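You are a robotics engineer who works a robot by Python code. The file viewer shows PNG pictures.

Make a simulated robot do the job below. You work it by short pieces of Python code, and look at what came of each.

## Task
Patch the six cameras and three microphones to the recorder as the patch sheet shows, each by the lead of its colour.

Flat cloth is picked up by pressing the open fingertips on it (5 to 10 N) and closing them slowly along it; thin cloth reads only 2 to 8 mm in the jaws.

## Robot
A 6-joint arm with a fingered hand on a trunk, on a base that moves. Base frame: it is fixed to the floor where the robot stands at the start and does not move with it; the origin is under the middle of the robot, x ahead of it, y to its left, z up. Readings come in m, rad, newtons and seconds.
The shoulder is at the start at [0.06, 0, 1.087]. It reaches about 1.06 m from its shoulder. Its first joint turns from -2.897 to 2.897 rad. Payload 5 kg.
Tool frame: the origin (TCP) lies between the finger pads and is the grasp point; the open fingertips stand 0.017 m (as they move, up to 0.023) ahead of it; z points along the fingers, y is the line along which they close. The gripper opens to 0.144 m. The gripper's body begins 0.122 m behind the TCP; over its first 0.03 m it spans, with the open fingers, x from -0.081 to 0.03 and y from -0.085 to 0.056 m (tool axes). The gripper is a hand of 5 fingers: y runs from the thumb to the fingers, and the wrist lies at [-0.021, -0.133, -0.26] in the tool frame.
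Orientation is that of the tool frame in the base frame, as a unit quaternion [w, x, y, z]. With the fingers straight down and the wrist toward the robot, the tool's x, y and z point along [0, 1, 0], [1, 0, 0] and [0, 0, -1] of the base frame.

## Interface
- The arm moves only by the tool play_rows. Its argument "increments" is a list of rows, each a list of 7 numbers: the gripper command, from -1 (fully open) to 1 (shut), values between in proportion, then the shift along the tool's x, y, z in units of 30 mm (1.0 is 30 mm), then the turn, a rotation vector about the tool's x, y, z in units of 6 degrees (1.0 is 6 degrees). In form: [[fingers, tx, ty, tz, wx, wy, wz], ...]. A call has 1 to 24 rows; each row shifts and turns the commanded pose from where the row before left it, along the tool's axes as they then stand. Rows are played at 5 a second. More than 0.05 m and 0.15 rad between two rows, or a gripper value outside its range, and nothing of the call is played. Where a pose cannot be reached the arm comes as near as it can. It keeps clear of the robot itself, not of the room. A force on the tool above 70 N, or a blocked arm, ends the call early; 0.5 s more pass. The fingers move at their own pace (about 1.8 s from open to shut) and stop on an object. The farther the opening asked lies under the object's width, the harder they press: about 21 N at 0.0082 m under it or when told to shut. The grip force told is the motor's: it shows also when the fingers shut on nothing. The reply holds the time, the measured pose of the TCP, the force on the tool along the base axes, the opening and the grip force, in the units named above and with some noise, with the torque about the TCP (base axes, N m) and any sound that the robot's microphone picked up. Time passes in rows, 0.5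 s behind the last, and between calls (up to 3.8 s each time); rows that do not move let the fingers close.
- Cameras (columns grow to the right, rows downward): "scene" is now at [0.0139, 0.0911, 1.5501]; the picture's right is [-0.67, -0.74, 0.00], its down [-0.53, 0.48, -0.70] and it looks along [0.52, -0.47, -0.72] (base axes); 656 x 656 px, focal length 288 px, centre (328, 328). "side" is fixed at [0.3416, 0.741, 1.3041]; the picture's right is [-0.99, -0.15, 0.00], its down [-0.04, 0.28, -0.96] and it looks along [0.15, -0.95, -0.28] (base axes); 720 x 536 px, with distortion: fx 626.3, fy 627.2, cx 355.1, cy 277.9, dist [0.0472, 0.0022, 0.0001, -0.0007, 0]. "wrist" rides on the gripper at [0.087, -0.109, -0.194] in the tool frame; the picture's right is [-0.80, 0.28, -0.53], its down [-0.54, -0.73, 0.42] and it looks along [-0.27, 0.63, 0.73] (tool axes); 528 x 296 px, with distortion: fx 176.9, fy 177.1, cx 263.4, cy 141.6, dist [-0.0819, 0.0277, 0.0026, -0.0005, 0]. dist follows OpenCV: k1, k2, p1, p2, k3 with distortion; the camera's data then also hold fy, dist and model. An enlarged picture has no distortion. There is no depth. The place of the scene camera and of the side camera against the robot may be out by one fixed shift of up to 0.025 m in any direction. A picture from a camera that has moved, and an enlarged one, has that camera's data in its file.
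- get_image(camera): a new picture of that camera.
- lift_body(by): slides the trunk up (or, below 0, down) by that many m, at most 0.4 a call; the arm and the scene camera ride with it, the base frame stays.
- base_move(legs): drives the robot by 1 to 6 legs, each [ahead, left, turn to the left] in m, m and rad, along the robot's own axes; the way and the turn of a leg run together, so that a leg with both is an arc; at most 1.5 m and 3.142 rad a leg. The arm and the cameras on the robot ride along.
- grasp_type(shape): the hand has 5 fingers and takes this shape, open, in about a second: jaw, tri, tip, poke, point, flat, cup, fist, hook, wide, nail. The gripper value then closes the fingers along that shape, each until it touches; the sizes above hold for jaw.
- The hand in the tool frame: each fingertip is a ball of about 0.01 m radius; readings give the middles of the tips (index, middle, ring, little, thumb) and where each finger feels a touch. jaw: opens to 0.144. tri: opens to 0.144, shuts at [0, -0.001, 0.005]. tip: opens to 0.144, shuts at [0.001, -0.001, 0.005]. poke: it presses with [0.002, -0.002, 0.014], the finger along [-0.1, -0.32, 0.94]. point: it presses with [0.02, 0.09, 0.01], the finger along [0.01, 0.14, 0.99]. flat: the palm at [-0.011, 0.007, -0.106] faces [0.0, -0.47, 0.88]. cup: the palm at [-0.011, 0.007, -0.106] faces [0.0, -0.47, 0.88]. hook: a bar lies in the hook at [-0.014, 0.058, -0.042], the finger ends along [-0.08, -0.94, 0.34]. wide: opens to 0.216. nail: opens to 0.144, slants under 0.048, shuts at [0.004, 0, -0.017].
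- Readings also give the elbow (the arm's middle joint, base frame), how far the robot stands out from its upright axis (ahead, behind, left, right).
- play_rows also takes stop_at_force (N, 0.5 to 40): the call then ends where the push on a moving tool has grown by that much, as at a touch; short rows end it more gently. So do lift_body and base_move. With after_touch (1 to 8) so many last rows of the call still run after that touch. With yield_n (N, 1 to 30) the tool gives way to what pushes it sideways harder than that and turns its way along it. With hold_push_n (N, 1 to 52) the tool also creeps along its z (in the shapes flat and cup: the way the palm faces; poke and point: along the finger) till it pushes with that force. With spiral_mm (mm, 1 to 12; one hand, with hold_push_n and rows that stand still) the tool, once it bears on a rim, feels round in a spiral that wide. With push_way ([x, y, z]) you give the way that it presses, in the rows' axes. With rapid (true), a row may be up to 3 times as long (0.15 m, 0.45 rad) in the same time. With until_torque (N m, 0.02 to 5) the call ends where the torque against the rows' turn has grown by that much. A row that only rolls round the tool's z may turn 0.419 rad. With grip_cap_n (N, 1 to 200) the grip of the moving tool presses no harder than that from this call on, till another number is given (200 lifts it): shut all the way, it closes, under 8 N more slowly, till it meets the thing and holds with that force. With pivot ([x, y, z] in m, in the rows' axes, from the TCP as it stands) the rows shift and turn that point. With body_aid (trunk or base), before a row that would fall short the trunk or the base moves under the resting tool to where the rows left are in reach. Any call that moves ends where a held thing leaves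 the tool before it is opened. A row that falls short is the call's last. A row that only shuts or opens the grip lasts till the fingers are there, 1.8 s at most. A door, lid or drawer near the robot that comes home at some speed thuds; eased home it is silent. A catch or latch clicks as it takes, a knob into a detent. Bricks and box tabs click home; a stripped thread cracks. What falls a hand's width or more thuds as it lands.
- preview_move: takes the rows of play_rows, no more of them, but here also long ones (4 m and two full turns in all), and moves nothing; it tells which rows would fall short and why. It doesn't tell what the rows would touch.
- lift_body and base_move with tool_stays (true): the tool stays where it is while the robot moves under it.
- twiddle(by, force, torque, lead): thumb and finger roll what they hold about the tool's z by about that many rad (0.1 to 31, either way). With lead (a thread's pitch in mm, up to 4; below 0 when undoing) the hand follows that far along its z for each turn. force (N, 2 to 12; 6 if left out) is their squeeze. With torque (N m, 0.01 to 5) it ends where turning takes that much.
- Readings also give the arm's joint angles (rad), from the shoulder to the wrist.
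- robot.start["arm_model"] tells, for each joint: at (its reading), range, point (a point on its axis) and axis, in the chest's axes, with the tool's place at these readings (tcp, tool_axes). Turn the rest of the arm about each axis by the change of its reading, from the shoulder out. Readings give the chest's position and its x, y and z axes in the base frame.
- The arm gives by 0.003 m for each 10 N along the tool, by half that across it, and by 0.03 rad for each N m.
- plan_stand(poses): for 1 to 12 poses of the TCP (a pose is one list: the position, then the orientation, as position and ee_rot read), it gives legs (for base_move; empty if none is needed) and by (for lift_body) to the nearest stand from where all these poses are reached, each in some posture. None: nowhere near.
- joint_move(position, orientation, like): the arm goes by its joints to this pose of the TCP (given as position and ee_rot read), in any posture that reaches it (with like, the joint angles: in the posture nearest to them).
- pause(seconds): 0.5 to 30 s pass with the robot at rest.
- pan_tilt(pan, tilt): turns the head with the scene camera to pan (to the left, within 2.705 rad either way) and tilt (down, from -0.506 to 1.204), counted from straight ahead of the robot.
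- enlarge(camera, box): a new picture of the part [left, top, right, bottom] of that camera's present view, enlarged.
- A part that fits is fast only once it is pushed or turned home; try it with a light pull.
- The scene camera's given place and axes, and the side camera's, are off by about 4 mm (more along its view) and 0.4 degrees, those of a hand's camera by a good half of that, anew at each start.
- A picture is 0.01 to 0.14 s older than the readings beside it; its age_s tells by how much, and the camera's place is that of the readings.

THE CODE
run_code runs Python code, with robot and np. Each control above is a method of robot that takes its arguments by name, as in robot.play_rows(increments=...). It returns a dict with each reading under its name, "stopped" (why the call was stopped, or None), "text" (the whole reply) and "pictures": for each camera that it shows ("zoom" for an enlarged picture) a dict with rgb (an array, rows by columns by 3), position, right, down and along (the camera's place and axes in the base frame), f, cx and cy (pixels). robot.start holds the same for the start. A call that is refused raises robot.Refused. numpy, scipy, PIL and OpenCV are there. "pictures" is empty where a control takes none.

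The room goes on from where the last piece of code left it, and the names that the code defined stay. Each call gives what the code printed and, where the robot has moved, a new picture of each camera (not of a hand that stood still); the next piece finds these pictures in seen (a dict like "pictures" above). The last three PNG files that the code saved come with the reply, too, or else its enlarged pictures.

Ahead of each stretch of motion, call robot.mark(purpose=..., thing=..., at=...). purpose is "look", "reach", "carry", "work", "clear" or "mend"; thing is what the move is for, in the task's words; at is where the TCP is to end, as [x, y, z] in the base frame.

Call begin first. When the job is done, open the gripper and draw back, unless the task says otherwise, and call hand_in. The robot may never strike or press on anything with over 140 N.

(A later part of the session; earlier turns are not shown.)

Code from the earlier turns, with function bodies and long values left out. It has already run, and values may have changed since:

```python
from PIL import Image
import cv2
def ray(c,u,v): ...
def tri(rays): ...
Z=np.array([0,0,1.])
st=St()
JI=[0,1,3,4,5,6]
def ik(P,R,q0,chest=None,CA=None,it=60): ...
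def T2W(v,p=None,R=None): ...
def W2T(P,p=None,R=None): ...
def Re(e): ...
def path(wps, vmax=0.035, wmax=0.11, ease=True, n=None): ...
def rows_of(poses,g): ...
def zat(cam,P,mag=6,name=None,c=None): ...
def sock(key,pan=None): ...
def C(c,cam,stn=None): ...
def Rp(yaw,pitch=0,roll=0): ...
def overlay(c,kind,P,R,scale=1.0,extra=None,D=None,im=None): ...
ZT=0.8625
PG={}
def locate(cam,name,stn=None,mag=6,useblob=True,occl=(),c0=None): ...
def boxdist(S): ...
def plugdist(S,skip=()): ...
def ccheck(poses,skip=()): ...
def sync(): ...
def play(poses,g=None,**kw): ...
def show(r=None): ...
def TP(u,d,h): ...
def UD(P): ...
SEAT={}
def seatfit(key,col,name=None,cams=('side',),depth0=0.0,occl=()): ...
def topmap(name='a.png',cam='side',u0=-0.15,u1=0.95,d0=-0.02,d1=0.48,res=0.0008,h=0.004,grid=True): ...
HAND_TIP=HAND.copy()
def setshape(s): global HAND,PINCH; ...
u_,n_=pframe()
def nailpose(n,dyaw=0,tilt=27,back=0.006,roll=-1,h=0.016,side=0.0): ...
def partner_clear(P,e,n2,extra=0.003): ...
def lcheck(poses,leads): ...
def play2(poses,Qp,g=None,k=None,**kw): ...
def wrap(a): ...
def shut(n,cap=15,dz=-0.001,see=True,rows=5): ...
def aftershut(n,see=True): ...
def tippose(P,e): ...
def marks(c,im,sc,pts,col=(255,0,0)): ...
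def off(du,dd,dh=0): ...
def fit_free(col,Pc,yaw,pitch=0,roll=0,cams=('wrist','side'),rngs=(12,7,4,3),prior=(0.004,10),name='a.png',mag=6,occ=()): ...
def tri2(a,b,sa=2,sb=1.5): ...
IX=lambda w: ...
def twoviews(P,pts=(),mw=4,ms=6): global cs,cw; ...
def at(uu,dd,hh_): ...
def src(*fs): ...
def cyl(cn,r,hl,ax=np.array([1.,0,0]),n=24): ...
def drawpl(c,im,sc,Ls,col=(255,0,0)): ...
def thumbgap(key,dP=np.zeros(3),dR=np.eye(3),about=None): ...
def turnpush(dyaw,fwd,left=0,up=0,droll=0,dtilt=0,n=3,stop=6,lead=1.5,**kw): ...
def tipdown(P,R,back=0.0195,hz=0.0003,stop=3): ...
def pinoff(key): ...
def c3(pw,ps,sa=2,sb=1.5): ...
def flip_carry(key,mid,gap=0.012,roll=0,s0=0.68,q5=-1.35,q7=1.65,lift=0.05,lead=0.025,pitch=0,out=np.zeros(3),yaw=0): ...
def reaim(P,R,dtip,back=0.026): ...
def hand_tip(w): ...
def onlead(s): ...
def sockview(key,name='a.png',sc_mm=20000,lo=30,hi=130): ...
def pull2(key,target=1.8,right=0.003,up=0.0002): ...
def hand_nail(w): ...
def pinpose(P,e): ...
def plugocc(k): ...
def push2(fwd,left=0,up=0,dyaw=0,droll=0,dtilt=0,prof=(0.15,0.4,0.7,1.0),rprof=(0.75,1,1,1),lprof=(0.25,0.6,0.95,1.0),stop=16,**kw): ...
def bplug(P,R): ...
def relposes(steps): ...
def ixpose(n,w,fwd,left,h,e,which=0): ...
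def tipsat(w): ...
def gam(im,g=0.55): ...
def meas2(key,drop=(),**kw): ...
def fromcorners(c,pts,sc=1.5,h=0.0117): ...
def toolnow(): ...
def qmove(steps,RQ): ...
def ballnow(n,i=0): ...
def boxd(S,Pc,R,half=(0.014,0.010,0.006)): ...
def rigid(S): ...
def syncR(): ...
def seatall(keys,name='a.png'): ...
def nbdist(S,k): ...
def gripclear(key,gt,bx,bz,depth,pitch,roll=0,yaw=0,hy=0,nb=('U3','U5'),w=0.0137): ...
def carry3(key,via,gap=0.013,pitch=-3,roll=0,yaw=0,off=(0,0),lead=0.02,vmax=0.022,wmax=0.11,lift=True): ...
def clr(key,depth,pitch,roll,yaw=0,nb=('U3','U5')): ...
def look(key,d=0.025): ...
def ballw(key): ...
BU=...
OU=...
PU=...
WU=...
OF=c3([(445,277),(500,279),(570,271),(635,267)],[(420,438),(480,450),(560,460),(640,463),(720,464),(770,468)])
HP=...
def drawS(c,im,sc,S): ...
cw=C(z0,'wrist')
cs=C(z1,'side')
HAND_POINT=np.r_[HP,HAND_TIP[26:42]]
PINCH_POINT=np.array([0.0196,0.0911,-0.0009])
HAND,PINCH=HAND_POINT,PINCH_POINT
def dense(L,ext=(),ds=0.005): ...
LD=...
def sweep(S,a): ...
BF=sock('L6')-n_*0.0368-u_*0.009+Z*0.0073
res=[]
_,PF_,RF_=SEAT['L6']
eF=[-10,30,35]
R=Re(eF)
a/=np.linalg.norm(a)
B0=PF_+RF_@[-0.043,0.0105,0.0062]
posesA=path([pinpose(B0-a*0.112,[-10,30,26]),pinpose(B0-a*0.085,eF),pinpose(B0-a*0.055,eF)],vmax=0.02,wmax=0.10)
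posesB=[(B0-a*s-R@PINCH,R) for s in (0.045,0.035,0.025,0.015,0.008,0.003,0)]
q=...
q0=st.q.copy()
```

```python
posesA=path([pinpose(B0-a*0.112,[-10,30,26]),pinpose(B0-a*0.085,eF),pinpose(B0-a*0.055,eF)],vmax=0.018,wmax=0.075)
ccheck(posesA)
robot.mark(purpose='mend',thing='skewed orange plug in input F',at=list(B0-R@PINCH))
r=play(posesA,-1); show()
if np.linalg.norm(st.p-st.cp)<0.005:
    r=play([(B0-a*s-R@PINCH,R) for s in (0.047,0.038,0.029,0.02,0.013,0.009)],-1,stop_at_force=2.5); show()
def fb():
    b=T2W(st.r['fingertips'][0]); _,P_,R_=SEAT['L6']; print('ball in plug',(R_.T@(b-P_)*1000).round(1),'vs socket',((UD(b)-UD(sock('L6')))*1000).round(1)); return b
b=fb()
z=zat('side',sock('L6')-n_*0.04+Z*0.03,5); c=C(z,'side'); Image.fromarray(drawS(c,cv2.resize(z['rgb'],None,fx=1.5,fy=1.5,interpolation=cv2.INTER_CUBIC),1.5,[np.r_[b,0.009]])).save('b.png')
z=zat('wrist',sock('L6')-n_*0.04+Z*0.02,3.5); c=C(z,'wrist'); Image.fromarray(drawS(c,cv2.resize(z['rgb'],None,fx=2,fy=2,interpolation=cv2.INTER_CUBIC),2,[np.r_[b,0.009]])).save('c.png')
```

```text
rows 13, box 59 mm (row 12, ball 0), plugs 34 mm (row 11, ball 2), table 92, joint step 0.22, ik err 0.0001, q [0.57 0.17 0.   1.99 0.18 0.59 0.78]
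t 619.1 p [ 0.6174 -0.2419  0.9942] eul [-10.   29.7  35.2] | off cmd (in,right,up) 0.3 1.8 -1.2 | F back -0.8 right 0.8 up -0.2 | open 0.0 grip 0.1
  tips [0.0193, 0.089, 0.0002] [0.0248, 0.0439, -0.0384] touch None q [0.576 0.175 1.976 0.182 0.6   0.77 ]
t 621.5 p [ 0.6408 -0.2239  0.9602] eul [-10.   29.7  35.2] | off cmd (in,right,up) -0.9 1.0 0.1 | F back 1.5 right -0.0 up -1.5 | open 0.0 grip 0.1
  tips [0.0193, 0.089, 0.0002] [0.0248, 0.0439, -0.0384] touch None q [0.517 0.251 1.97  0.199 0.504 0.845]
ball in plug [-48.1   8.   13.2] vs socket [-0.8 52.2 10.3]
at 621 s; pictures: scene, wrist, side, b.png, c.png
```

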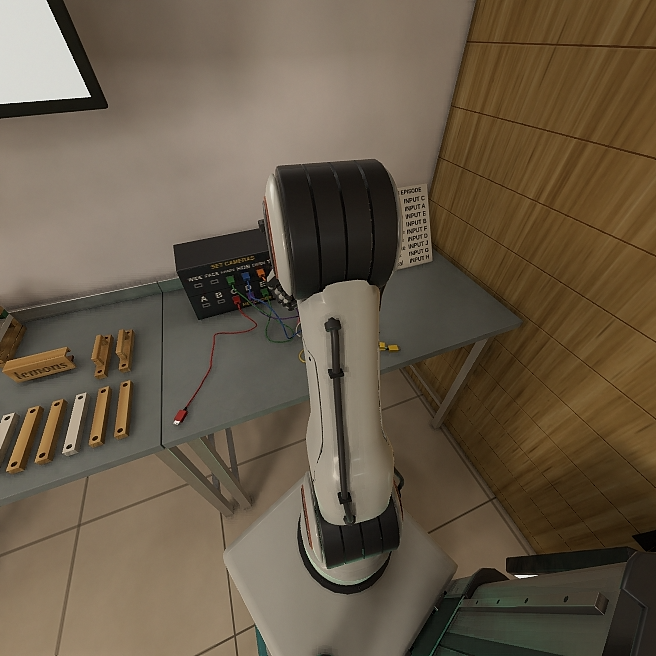

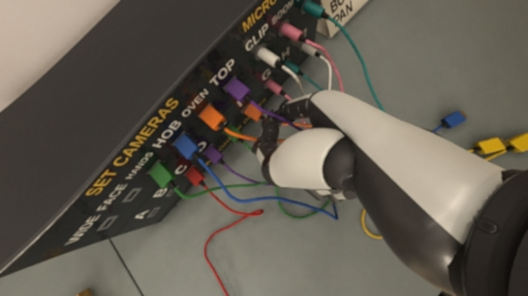

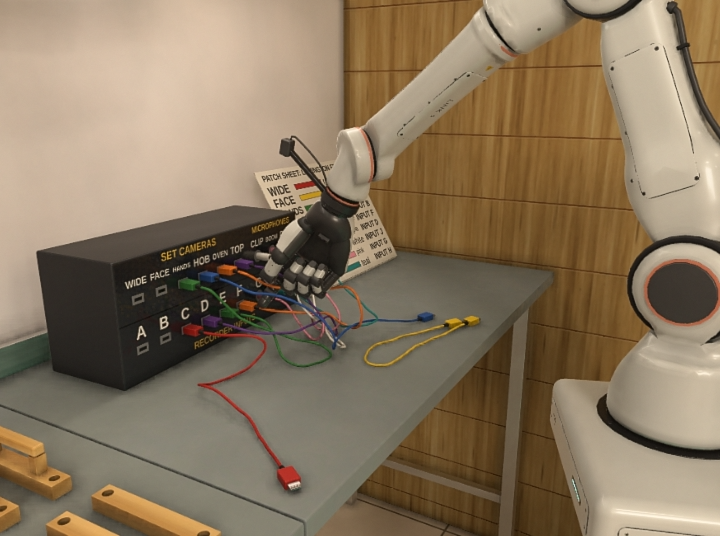

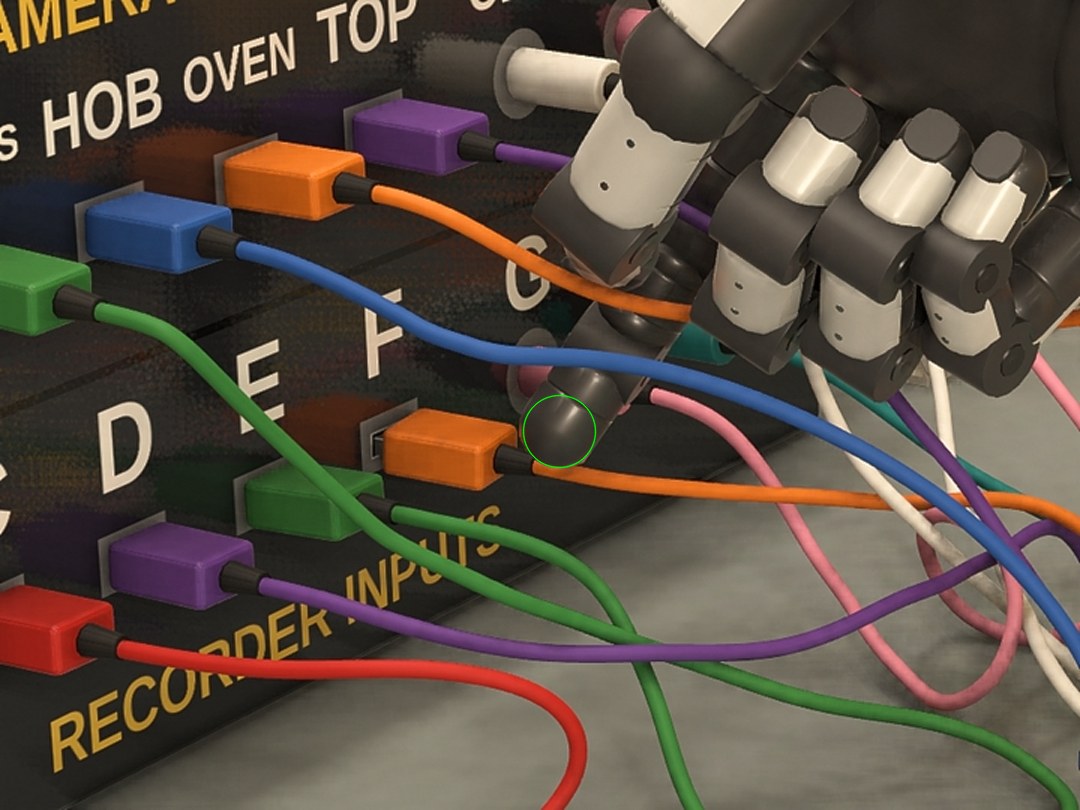

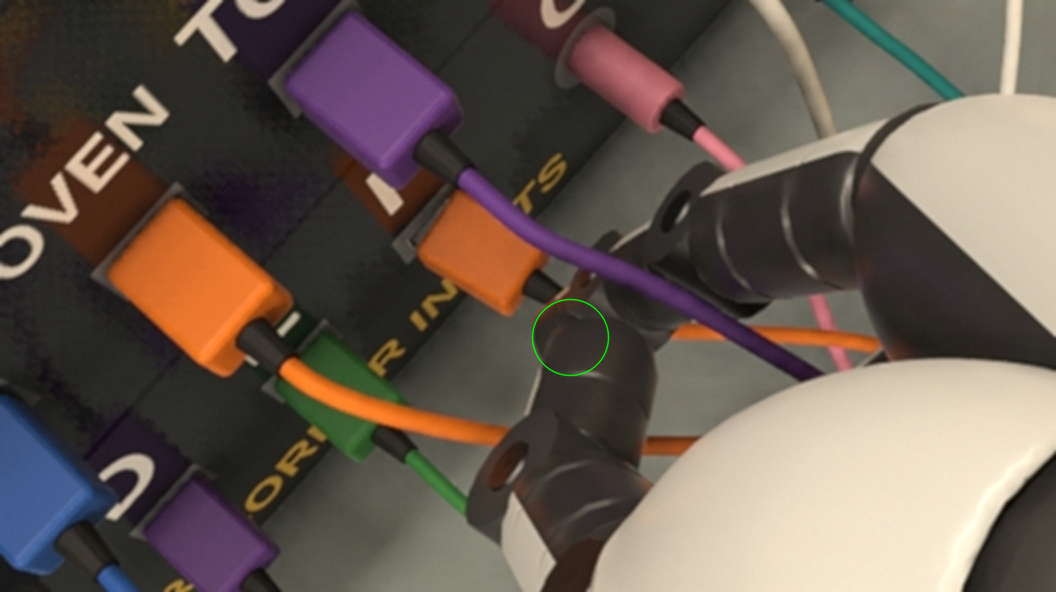

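```python
sync(); b=T2W(st.r['fingertips'][0]); RQ=RF_; b0=RF_.T@(b-PF_)*1000
tg=[(-45,9.5,9.5),(-42,10.4,6.8),(-39.5,10.5,6.0),(-37.5,10.5,6.0),(-35.8,10.5,6.0),(-34.3,10.5,6.0)]
r=play(qmove([np.array(t)-b0 for t in tg],RF_),-1,stop_at_force=5); show(); b=fb()
def flook():
    b=T2W(st.r['fingertips'][0])
    z=zat('side',sock('L6')-n_*0.03+Z*0.005,6); c=C(z,'side'); Image.fromarray(cv2.resize(z['rgb'],None,fx=1.5,fy=1.5,interpolation=cv2.INTER_CUBIC)).save('b.png')
    z=zat('wrist',sock('L6')-n_*0.03,6); c=C(z,'wrist'); Image.fromarray(cv2.resize(z['rgb'],None,fx=2,fy=2,interpolation=cv2.INTER_CUBIC)).save('c.png')
    t=st.r.get('touch')
    if t and t[0]: _,P_,R_=SEAT['L6']; print('touch in plug',(R_.T@(T2W(t[0])-P_)*1000).round(1))
seatfit('L6','orange','a.png'); flook()
```

```text
t 623.2 p [ 0.6551 -0.2251  0.9526] eul [-10.4  29.5  35.2] | off cmd (in,right,up) -1.2 1.4 -0.7 | F back 4.0 right -0.8 up 0.4 | open 0.1361 grip 0.1
  tips [0.0185, 0.0872, -0.0005] [0.0248, 0.0439, -0.0384] touch [[0.0218, 0.0955, 0.0053], None, None, None, None] q [0.503 0.291 1.937 0.176 0.496 0.887]
ball in plug [-36.4  10.2   5.8] vs socket [-4.8 40.5  3.6]
L6 orange gap to panel 2.7 mm, right -0.0 up -0.0, yaw 8.0 pitch 4.4 roll -1.0 [72]
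touch in plug [-29.3   6.7  -0.7]
at 623 s; pictures: scene, wrist, side, a.png, b.png, c.png
```

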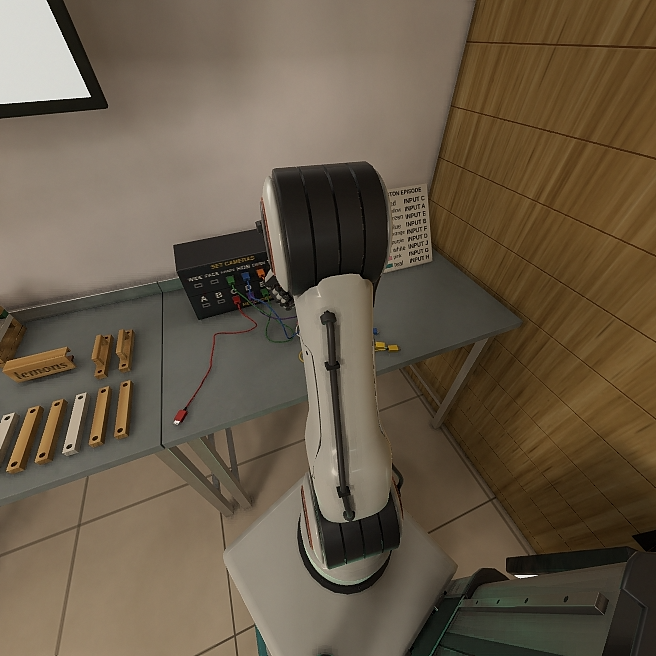

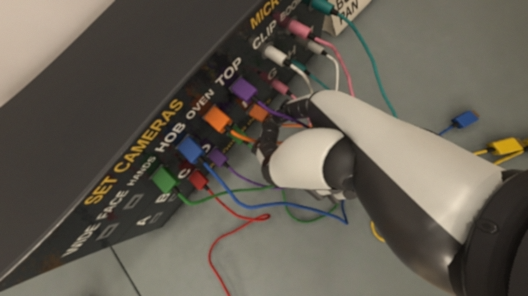

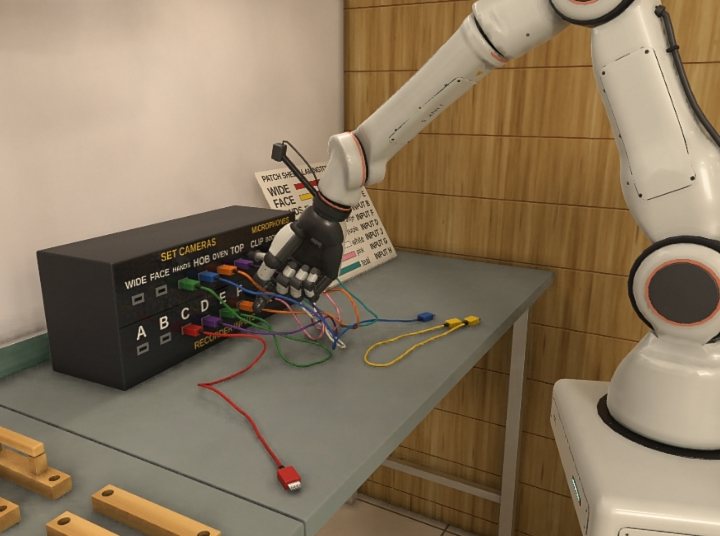

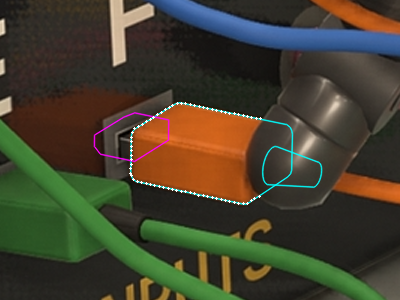

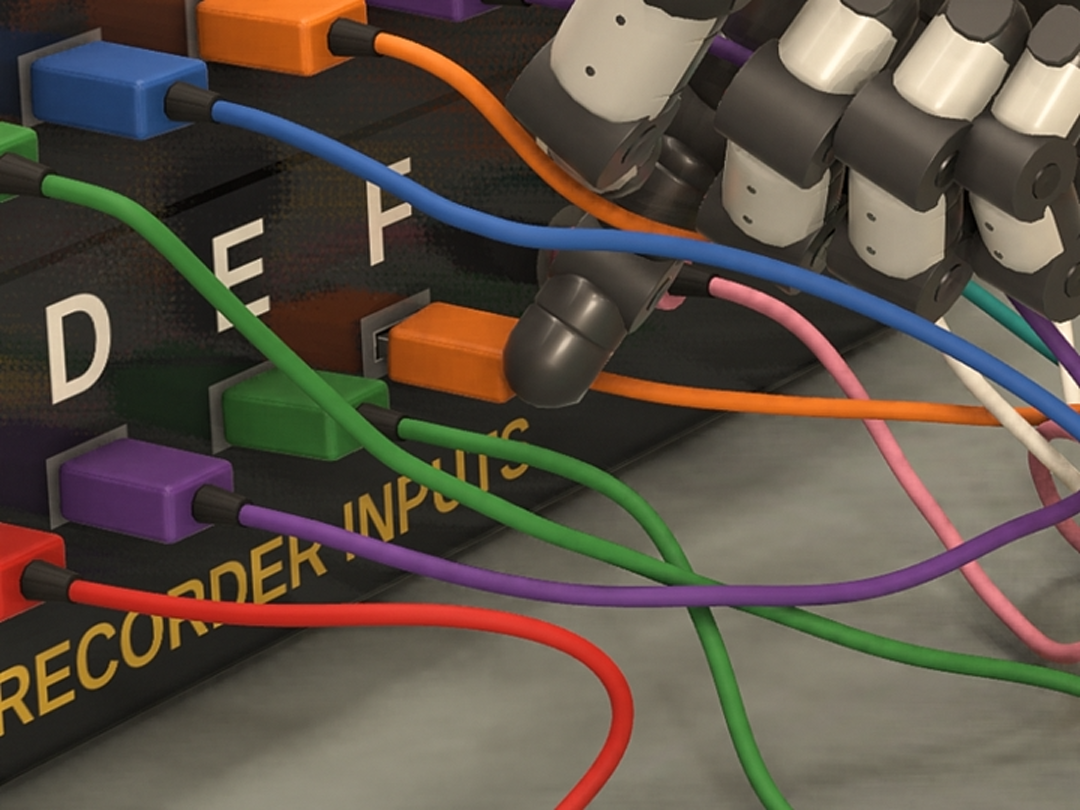

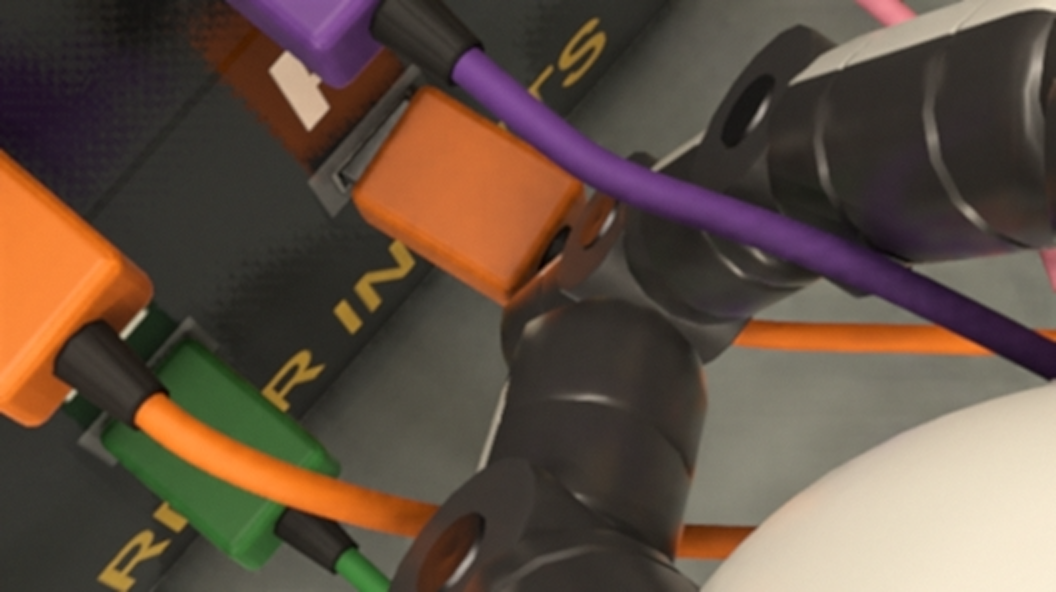

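```python
robot.mark(purpose='mend',thing='orange plug pressed home in input F',at=list(st.cp+n_*0.006))
r=play(relposes([(1.8,-0.3,0.1),(3.1,-1.6,0.7),(4.2,-3.1,1.4),(5.3,-4.2,1.9),(6.0,-4.5,2.0)]),-1,stop_at_force=13); show()
seatfit('L6','orange','a.png'); b=fb(); flook()
```

```text
t 624.7 p [ 0.6589 -0.22    0.9551] eul [-11.4  28.8  35.6] | off cmd (in,right,up) -5.2 -0.2 -0.2 | F back 10.2 right -0.7 up -0.8 | open 0.1361 grip 0.1
  tips [0.0183, 0.0866, 0.0007] [0.0248, 0.044, -0.0389] touch [[0.0208, 0.0956, 0.0055], None, None, None, None] q [0.489 0.298 1.916 0.133 0.52  0.942]
L6 orange gap to panel 1.5 mm, right -0.0 up -0.4, yaw 0.1 pitch 6.3 roll 0.2 [66]
ball in plug [-37.6  11.6   9.1] vs socket [-11.5  40.    4.5]
touch in plug [-31.3   7.9   1.6]
at 625 s; pictures: scene, wrist, side, a.png, b.png, c.png
```

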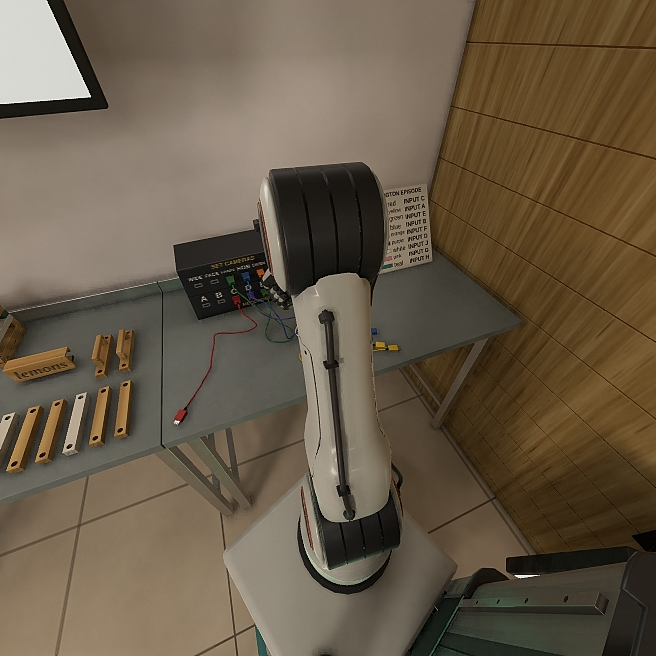

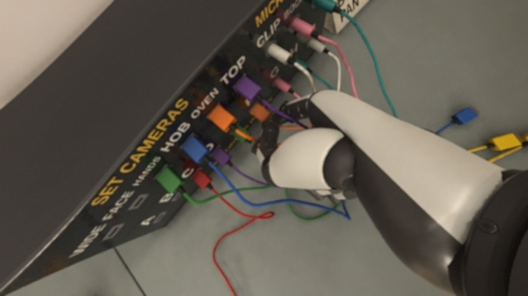

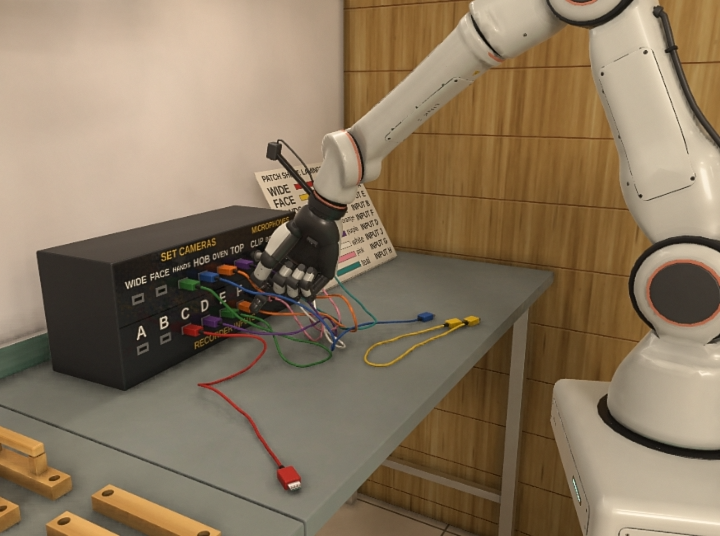

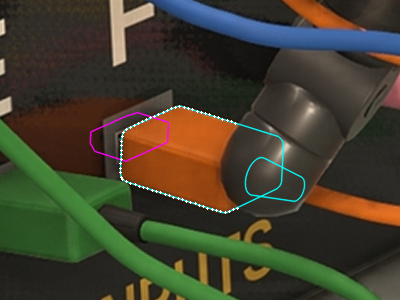

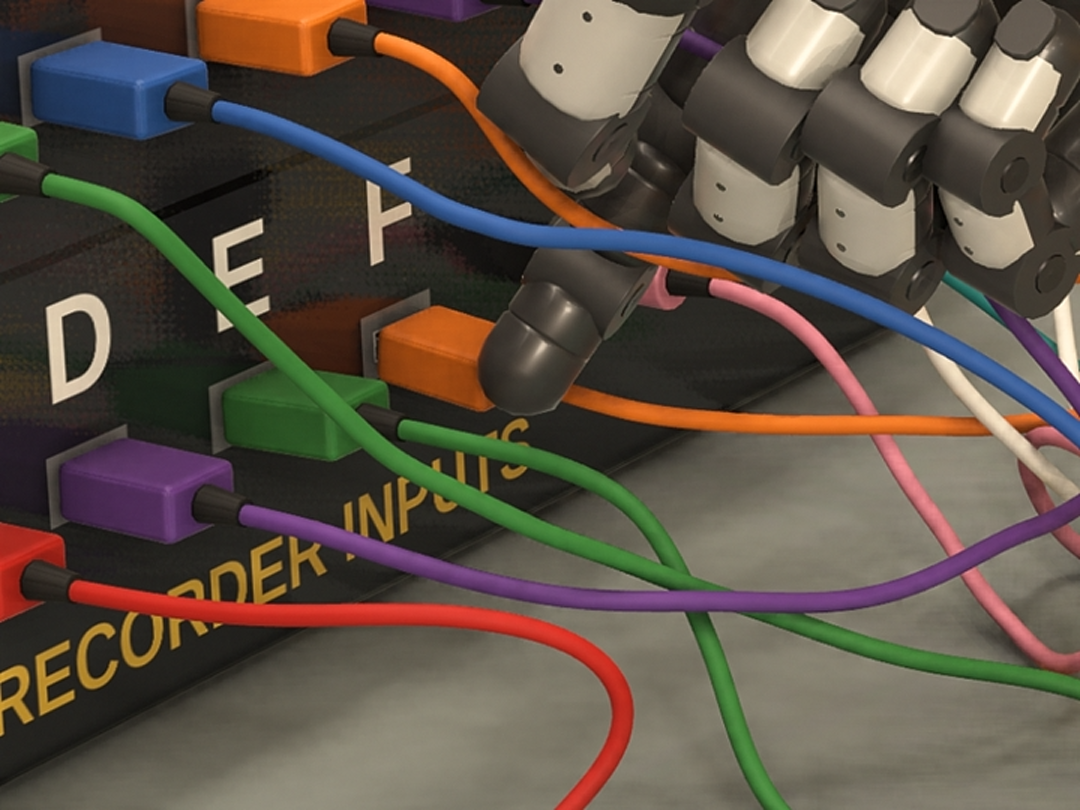

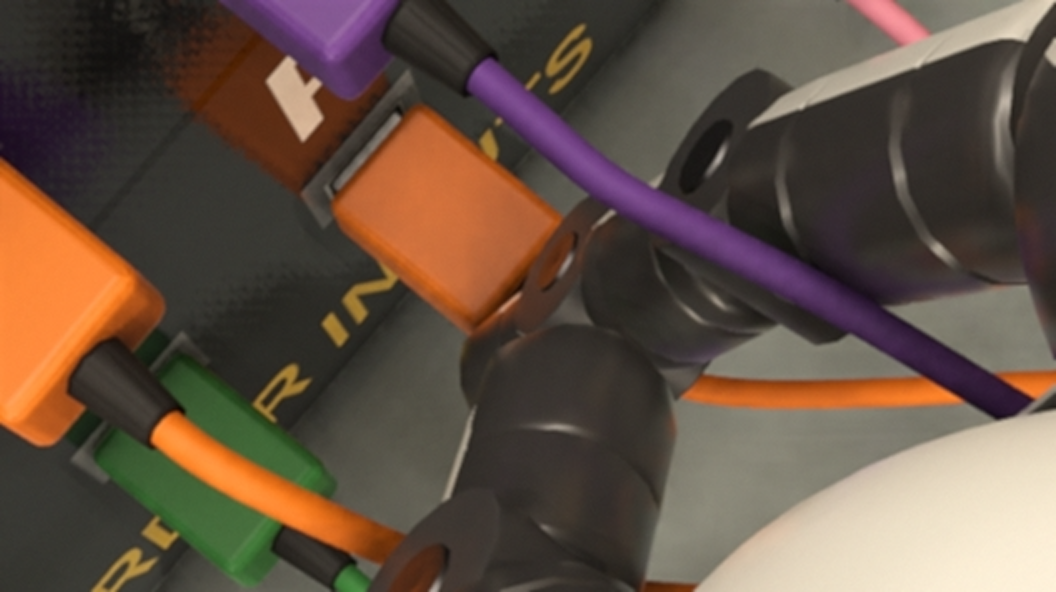

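```python
r=play(relposes([(0.8,0.2,1.0),(1.6,0.4,2.1),(2.6,0.6,3.0),(3.6,0.8,3.2)]),-1,stop_at_force=10); show()
seatfit('L6','orange','a.png'); b=fb(); flook()
```

```text
t 626.0 p [ 0.6609 -0.221   0.9578] eul [-11.5  28.5  35.3] | off cmd (in,right,up) -6.6 -0.7 -0.7 | F back 16.5 right -2.1 up 1.8 | open 0.1361 grip 0.1
  tips [0.0186, 0.086, 0.001] [0.0253, 0.0437, -0.0381] touch [[0.0251, 0.0938, 0.0063], None, None, None, None] q [0.487 0.302 1.904 0.113 0.532 0.958]
L6 orange gap to panel 0.1 mm, right 0.0 up 0.2, yaw 0.1 pitch 1.2 roll 0.5 [64]
ball in plug [-37.7  11.7   8. ] vs socket [-11.5  38.    7.6]
touch in plug [-27.6   9.7   3.1]
at 626 s; pictures: scene, wrist, side, a.png, b.png, c.png
```

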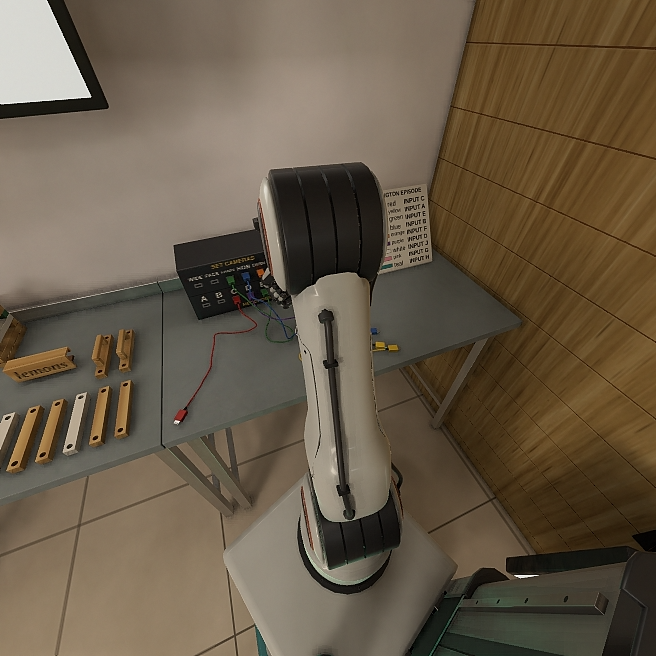

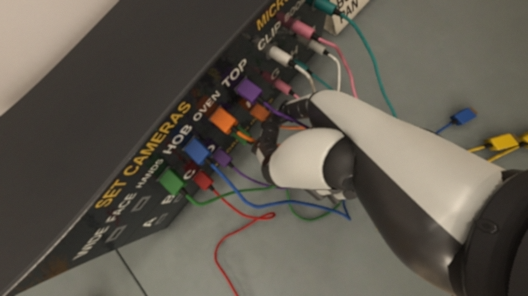

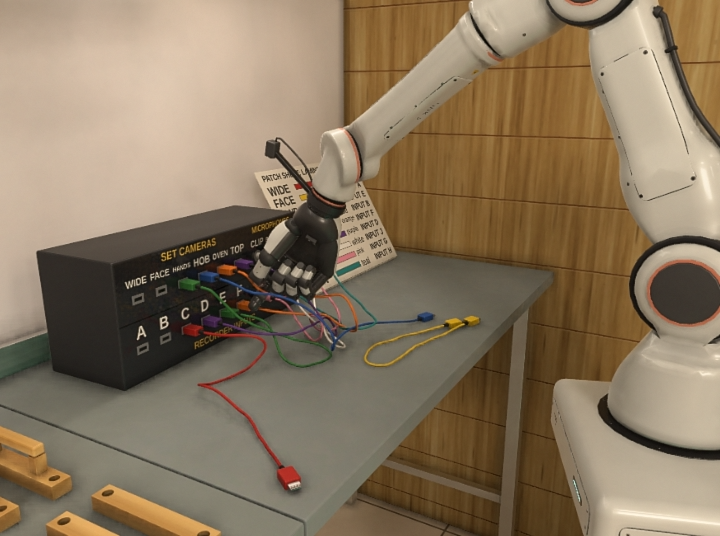

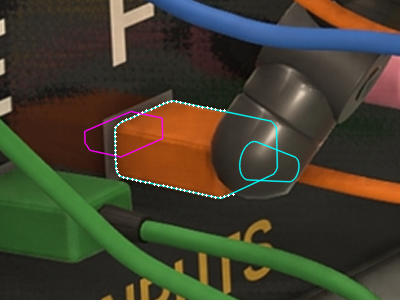

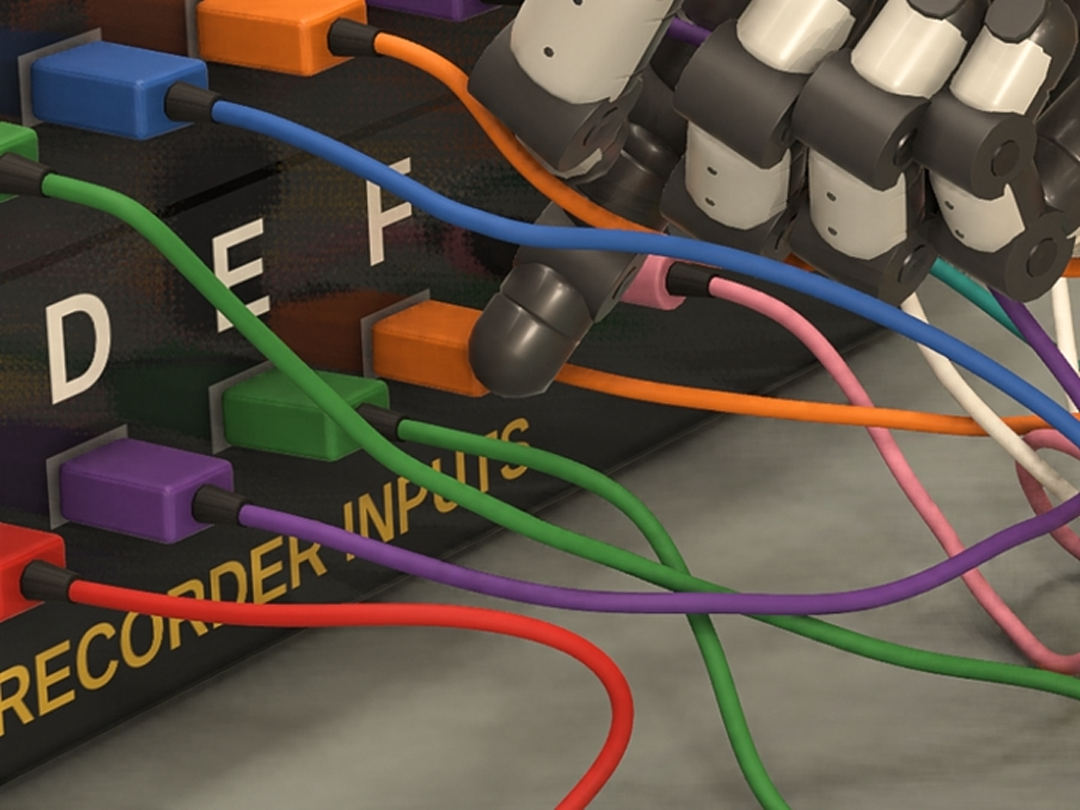

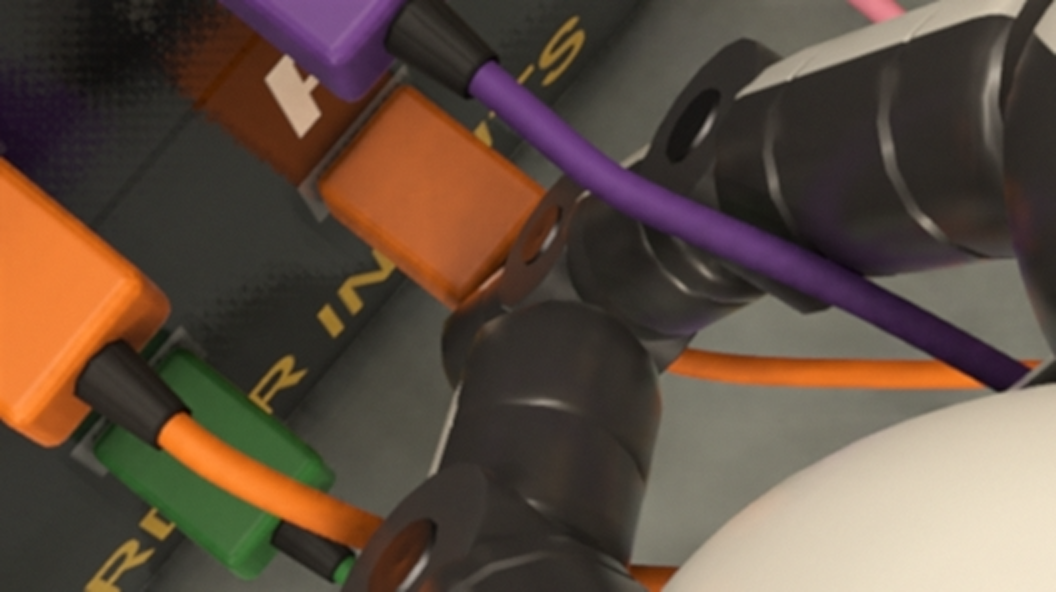

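```python
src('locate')
ims=[]
for n,g in (('blue2',(0.50,0.275,-142)),('yellow1',(0.499,0.342,-139)),('yellow2',(0.528,0.369,-126))):
    PG[n]=[TP(g[0],g[1],0.0057),g[2]]
    for cam in ('side','wrist'):
        o=locate(n,cam,useblob=(n=='blue2'))
        if o is None: print(n,cam,None); continue
        print(n,cam,UD(o['Pc']).round(4),round(o['yaw'],1),len(o['E']),round(o['e'],2))
        im=overlay(o['c'],o['kind'],o['P'],Rp(o['yaw']),1.5,o['E']); uv=(o['uv']+.5)*1.5-.5; ims.append(cv2.getRectSubPix(im,(400,300),(float(round(uv[0]))+.5,float(round(uv[1]))+.5)))
        if cam=='side': PG[n]=[o['Pc'],o['yaw']]
Image.fromarray(np.concatenate([np.concatenate(ims[i::2],1) for i in (0,1)],0)).save('a.png')
topmap('b.png',cam='wrist',u0=0.2,u1=0.7,d0=0.05,d1=0.45,res=0.0005)
```

```text
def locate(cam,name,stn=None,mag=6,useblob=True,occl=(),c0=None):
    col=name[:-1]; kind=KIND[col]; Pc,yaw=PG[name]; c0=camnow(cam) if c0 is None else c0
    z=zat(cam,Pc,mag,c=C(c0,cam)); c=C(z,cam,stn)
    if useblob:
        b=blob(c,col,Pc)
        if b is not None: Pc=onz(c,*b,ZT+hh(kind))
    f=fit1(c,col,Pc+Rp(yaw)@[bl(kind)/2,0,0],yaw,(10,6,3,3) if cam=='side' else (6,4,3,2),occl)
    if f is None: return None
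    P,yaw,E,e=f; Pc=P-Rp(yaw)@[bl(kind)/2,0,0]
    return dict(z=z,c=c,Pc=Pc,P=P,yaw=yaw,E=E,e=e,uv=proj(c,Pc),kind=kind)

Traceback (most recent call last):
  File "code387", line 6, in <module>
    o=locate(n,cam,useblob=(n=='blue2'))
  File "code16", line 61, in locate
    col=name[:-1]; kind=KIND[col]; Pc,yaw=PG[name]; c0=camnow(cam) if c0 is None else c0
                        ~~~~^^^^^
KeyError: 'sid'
at 626 s; pictures: none, as the robot has not moved
```

```python
def locs(items,cams=('side','wrist'),blobs=(),store='side'):
    ims=[]
    for n,g in items:
        if g is not None: PG[n]=[TP(g[0],g[1],0.0057),g[2]]
        for cam in cams:
            o=locate(cam,n,useblob=(n in blobs))
            if o is None: print(n,cam,None); ims.append(np.zeros((300,400,3),np.uint8)); continue
            print(n,cam,UD(o['Pc']).round(4),round(o['yaw'],1),len(o['E']),round(o['e'],2))
            im=overlay(o['c'],o['kind'],o['P'],Rp(o['yaw']),1.5,o['E']); uv=(o['uv']+.5)*1.5-.5; ims.append(cv2.getRectSubPix(im,(400,300),(float(round(uv[0]))+.5,float(round(uv[1]))+.5)))
            if cam==store: PG[n]=[o['Pc'],o['yaw']]
    Image.fromarray(np.concatenate([np.concatenate(ims[i::len(cams)],1) for i in range(len(cams))],0)).save('a.png')
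locs([('blue2',(0.50,0.275,-142)),('yellow1',(0.499,0.342,-139)),('yellow2',(0.528,0.369,-126))],blobs=('blue2',))
topmap('b.png',cam='wrist',u0=0.2,u1=0.7,d0=0.05,d1=0.45,res=0.0005)
```

```text
blue2 side [0.5078 0.2811 0.006 ] -126.8 76 0.38
blue2 wrist [0.507 0.281 0.006] -128.5 98 0.18
yellow1 side [0.4992 0.3426 0.006 ] -139.3 66 0.2
yellow1 wrist [0.4986 0.3425 0.006 ] -140.5 132 0.2
yellow2 side [0.529  0.3687 0.006 ] -126.0 74 0.25
yellow2 wrist [0.5285 0.3688 0.006 ] -126.7 40 0.08
at 626 s; pictures: a.png, b.png
```

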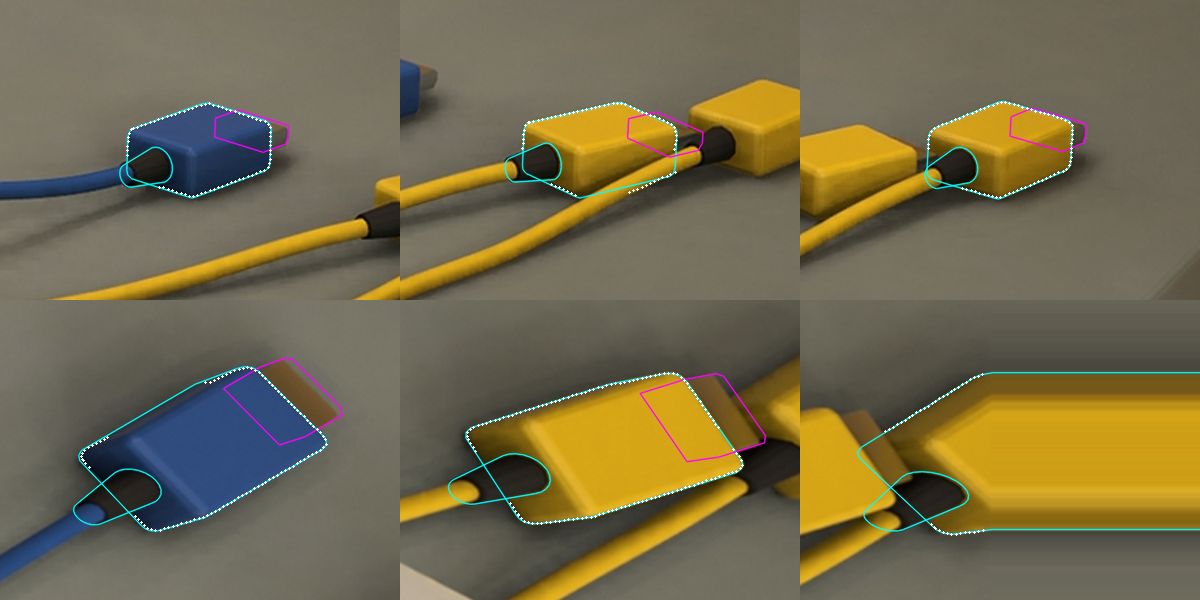

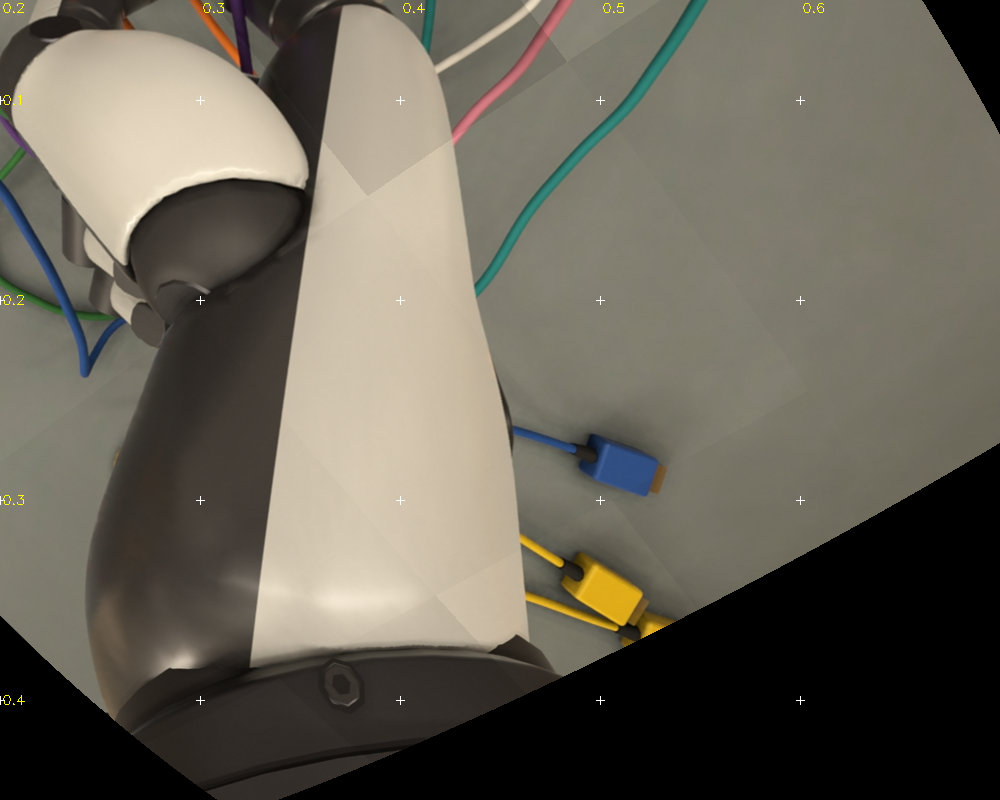

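```python
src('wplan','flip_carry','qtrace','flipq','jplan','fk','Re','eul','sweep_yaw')
PG['blue2']=[TP(0.5074,0.281,0.0057),-127.6]
setshape('nail'); P,e=nailpose('blue2',0,h=0.0125,back=0.011,tilt=29,roll=-3); print(partner_clear(P,e,'yellow1'))
rs=np.random.RandomState(0); sol=[]
for i in range(80):
    q=np.array(st.q); q[JI]=np.r_[0.8,0.3,2,rs.uniform(-2.8,2.8),rs.uniform(-2.8,2.8),rs.uniform(-3,3)]
    q,er=ik(P,Re(e),q,it=120)
    if er<0.001 and not any(np.abs(q-s).max()<0.05 for s in sol): sol.append(q)
for s in sol: print(s[JI].round(2))
HAND,PINCH=HAND_POINT,PINCH_POINT; st.shape='point'
```

```text
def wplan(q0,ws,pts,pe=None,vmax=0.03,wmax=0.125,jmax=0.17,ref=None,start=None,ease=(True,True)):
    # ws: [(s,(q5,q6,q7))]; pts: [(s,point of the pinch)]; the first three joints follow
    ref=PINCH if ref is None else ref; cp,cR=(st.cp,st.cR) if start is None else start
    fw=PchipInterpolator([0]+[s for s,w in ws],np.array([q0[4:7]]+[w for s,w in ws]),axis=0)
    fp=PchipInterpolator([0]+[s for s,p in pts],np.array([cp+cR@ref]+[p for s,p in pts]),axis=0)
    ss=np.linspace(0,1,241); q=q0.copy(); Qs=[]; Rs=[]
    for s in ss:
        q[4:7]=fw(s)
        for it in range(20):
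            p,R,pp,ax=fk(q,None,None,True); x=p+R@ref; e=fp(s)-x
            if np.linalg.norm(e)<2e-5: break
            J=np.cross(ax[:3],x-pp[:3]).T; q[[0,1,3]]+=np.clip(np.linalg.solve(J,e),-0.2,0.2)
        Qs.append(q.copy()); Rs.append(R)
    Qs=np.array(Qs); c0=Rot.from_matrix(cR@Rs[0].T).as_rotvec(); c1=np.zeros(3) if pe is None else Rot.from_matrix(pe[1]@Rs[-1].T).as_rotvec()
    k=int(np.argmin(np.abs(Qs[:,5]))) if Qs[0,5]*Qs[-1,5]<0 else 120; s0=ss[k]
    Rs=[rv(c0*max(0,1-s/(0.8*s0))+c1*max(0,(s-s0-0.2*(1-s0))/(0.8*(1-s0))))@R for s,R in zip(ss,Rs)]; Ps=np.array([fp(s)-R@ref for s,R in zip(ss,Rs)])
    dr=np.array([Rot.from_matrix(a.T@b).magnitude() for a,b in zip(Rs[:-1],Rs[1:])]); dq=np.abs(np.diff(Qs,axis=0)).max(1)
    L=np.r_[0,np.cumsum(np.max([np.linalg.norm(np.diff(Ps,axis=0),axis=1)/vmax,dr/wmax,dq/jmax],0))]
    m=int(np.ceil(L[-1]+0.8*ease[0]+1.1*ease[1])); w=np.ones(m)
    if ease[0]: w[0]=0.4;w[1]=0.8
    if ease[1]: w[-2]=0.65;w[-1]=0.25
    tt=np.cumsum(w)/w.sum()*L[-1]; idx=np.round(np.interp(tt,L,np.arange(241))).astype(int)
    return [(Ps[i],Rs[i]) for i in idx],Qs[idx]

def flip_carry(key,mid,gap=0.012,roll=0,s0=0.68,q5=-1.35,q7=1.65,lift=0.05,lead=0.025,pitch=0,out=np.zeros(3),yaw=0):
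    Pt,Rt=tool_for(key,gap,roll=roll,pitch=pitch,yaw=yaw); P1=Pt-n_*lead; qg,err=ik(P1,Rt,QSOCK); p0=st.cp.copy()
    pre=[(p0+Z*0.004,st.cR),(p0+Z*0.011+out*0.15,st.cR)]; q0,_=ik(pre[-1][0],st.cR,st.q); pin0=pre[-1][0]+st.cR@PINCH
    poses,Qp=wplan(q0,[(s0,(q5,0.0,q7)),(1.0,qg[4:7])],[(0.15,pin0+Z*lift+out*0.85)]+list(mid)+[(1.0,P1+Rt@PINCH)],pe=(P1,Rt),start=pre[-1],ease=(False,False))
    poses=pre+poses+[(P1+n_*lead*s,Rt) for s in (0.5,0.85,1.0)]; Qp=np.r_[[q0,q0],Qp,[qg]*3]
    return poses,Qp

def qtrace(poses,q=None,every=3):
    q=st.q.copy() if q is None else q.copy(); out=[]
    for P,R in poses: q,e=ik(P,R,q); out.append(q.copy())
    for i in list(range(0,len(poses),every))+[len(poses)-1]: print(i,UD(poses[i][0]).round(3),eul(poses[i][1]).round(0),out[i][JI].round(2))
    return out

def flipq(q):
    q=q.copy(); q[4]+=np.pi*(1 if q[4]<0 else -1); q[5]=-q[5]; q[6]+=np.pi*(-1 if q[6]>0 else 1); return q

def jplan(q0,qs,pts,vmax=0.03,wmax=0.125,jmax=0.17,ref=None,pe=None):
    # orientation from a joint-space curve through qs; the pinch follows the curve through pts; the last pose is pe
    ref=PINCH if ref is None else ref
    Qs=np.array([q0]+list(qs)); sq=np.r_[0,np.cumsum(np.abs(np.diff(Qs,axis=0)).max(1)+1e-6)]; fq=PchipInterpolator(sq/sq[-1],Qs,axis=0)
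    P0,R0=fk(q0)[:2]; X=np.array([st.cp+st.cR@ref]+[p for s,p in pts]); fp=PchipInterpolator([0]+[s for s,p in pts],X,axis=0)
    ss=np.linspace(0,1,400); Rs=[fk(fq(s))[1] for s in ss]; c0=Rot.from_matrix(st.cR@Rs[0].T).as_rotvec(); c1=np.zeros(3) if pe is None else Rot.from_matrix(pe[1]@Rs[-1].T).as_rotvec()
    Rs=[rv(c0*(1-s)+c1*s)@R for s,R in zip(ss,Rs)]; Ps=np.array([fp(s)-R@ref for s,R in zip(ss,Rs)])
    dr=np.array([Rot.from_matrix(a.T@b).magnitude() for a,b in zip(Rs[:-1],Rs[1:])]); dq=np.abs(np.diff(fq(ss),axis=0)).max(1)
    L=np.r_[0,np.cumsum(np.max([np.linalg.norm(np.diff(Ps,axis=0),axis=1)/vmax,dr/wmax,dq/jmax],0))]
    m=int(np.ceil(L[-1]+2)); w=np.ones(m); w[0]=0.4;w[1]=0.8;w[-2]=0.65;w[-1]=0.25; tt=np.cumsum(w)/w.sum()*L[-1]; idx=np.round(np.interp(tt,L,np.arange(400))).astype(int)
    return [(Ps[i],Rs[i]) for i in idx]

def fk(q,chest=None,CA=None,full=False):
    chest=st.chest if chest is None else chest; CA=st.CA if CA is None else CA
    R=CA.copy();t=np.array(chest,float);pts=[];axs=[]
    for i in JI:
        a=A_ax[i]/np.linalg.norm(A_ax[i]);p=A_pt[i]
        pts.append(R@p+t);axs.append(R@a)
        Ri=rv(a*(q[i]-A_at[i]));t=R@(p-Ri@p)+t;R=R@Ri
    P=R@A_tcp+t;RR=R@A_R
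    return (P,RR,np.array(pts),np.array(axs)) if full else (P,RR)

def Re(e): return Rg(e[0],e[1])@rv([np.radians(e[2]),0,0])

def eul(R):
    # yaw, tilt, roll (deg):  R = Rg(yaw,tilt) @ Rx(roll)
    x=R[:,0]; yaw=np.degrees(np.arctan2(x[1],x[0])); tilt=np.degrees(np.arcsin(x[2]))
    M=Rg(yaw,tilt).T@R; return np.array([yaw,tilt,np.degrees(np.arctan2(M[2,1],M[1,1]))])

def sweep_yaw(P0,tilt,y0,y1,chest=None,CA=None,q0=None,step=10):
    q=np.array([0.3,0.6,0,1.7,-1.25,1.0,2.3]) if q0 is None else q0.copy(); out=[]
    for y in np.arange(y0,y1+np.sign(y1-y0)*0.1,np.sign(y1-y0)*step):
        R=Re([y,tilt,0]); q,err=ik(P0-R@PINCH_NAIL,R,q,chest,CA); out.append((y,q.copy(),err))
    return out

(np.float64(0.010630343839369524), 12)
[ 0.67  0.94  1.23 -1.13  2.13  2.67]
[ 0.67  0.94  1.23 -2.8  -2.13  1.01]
at 626 s; pictures: none, as the robot has not moved
```

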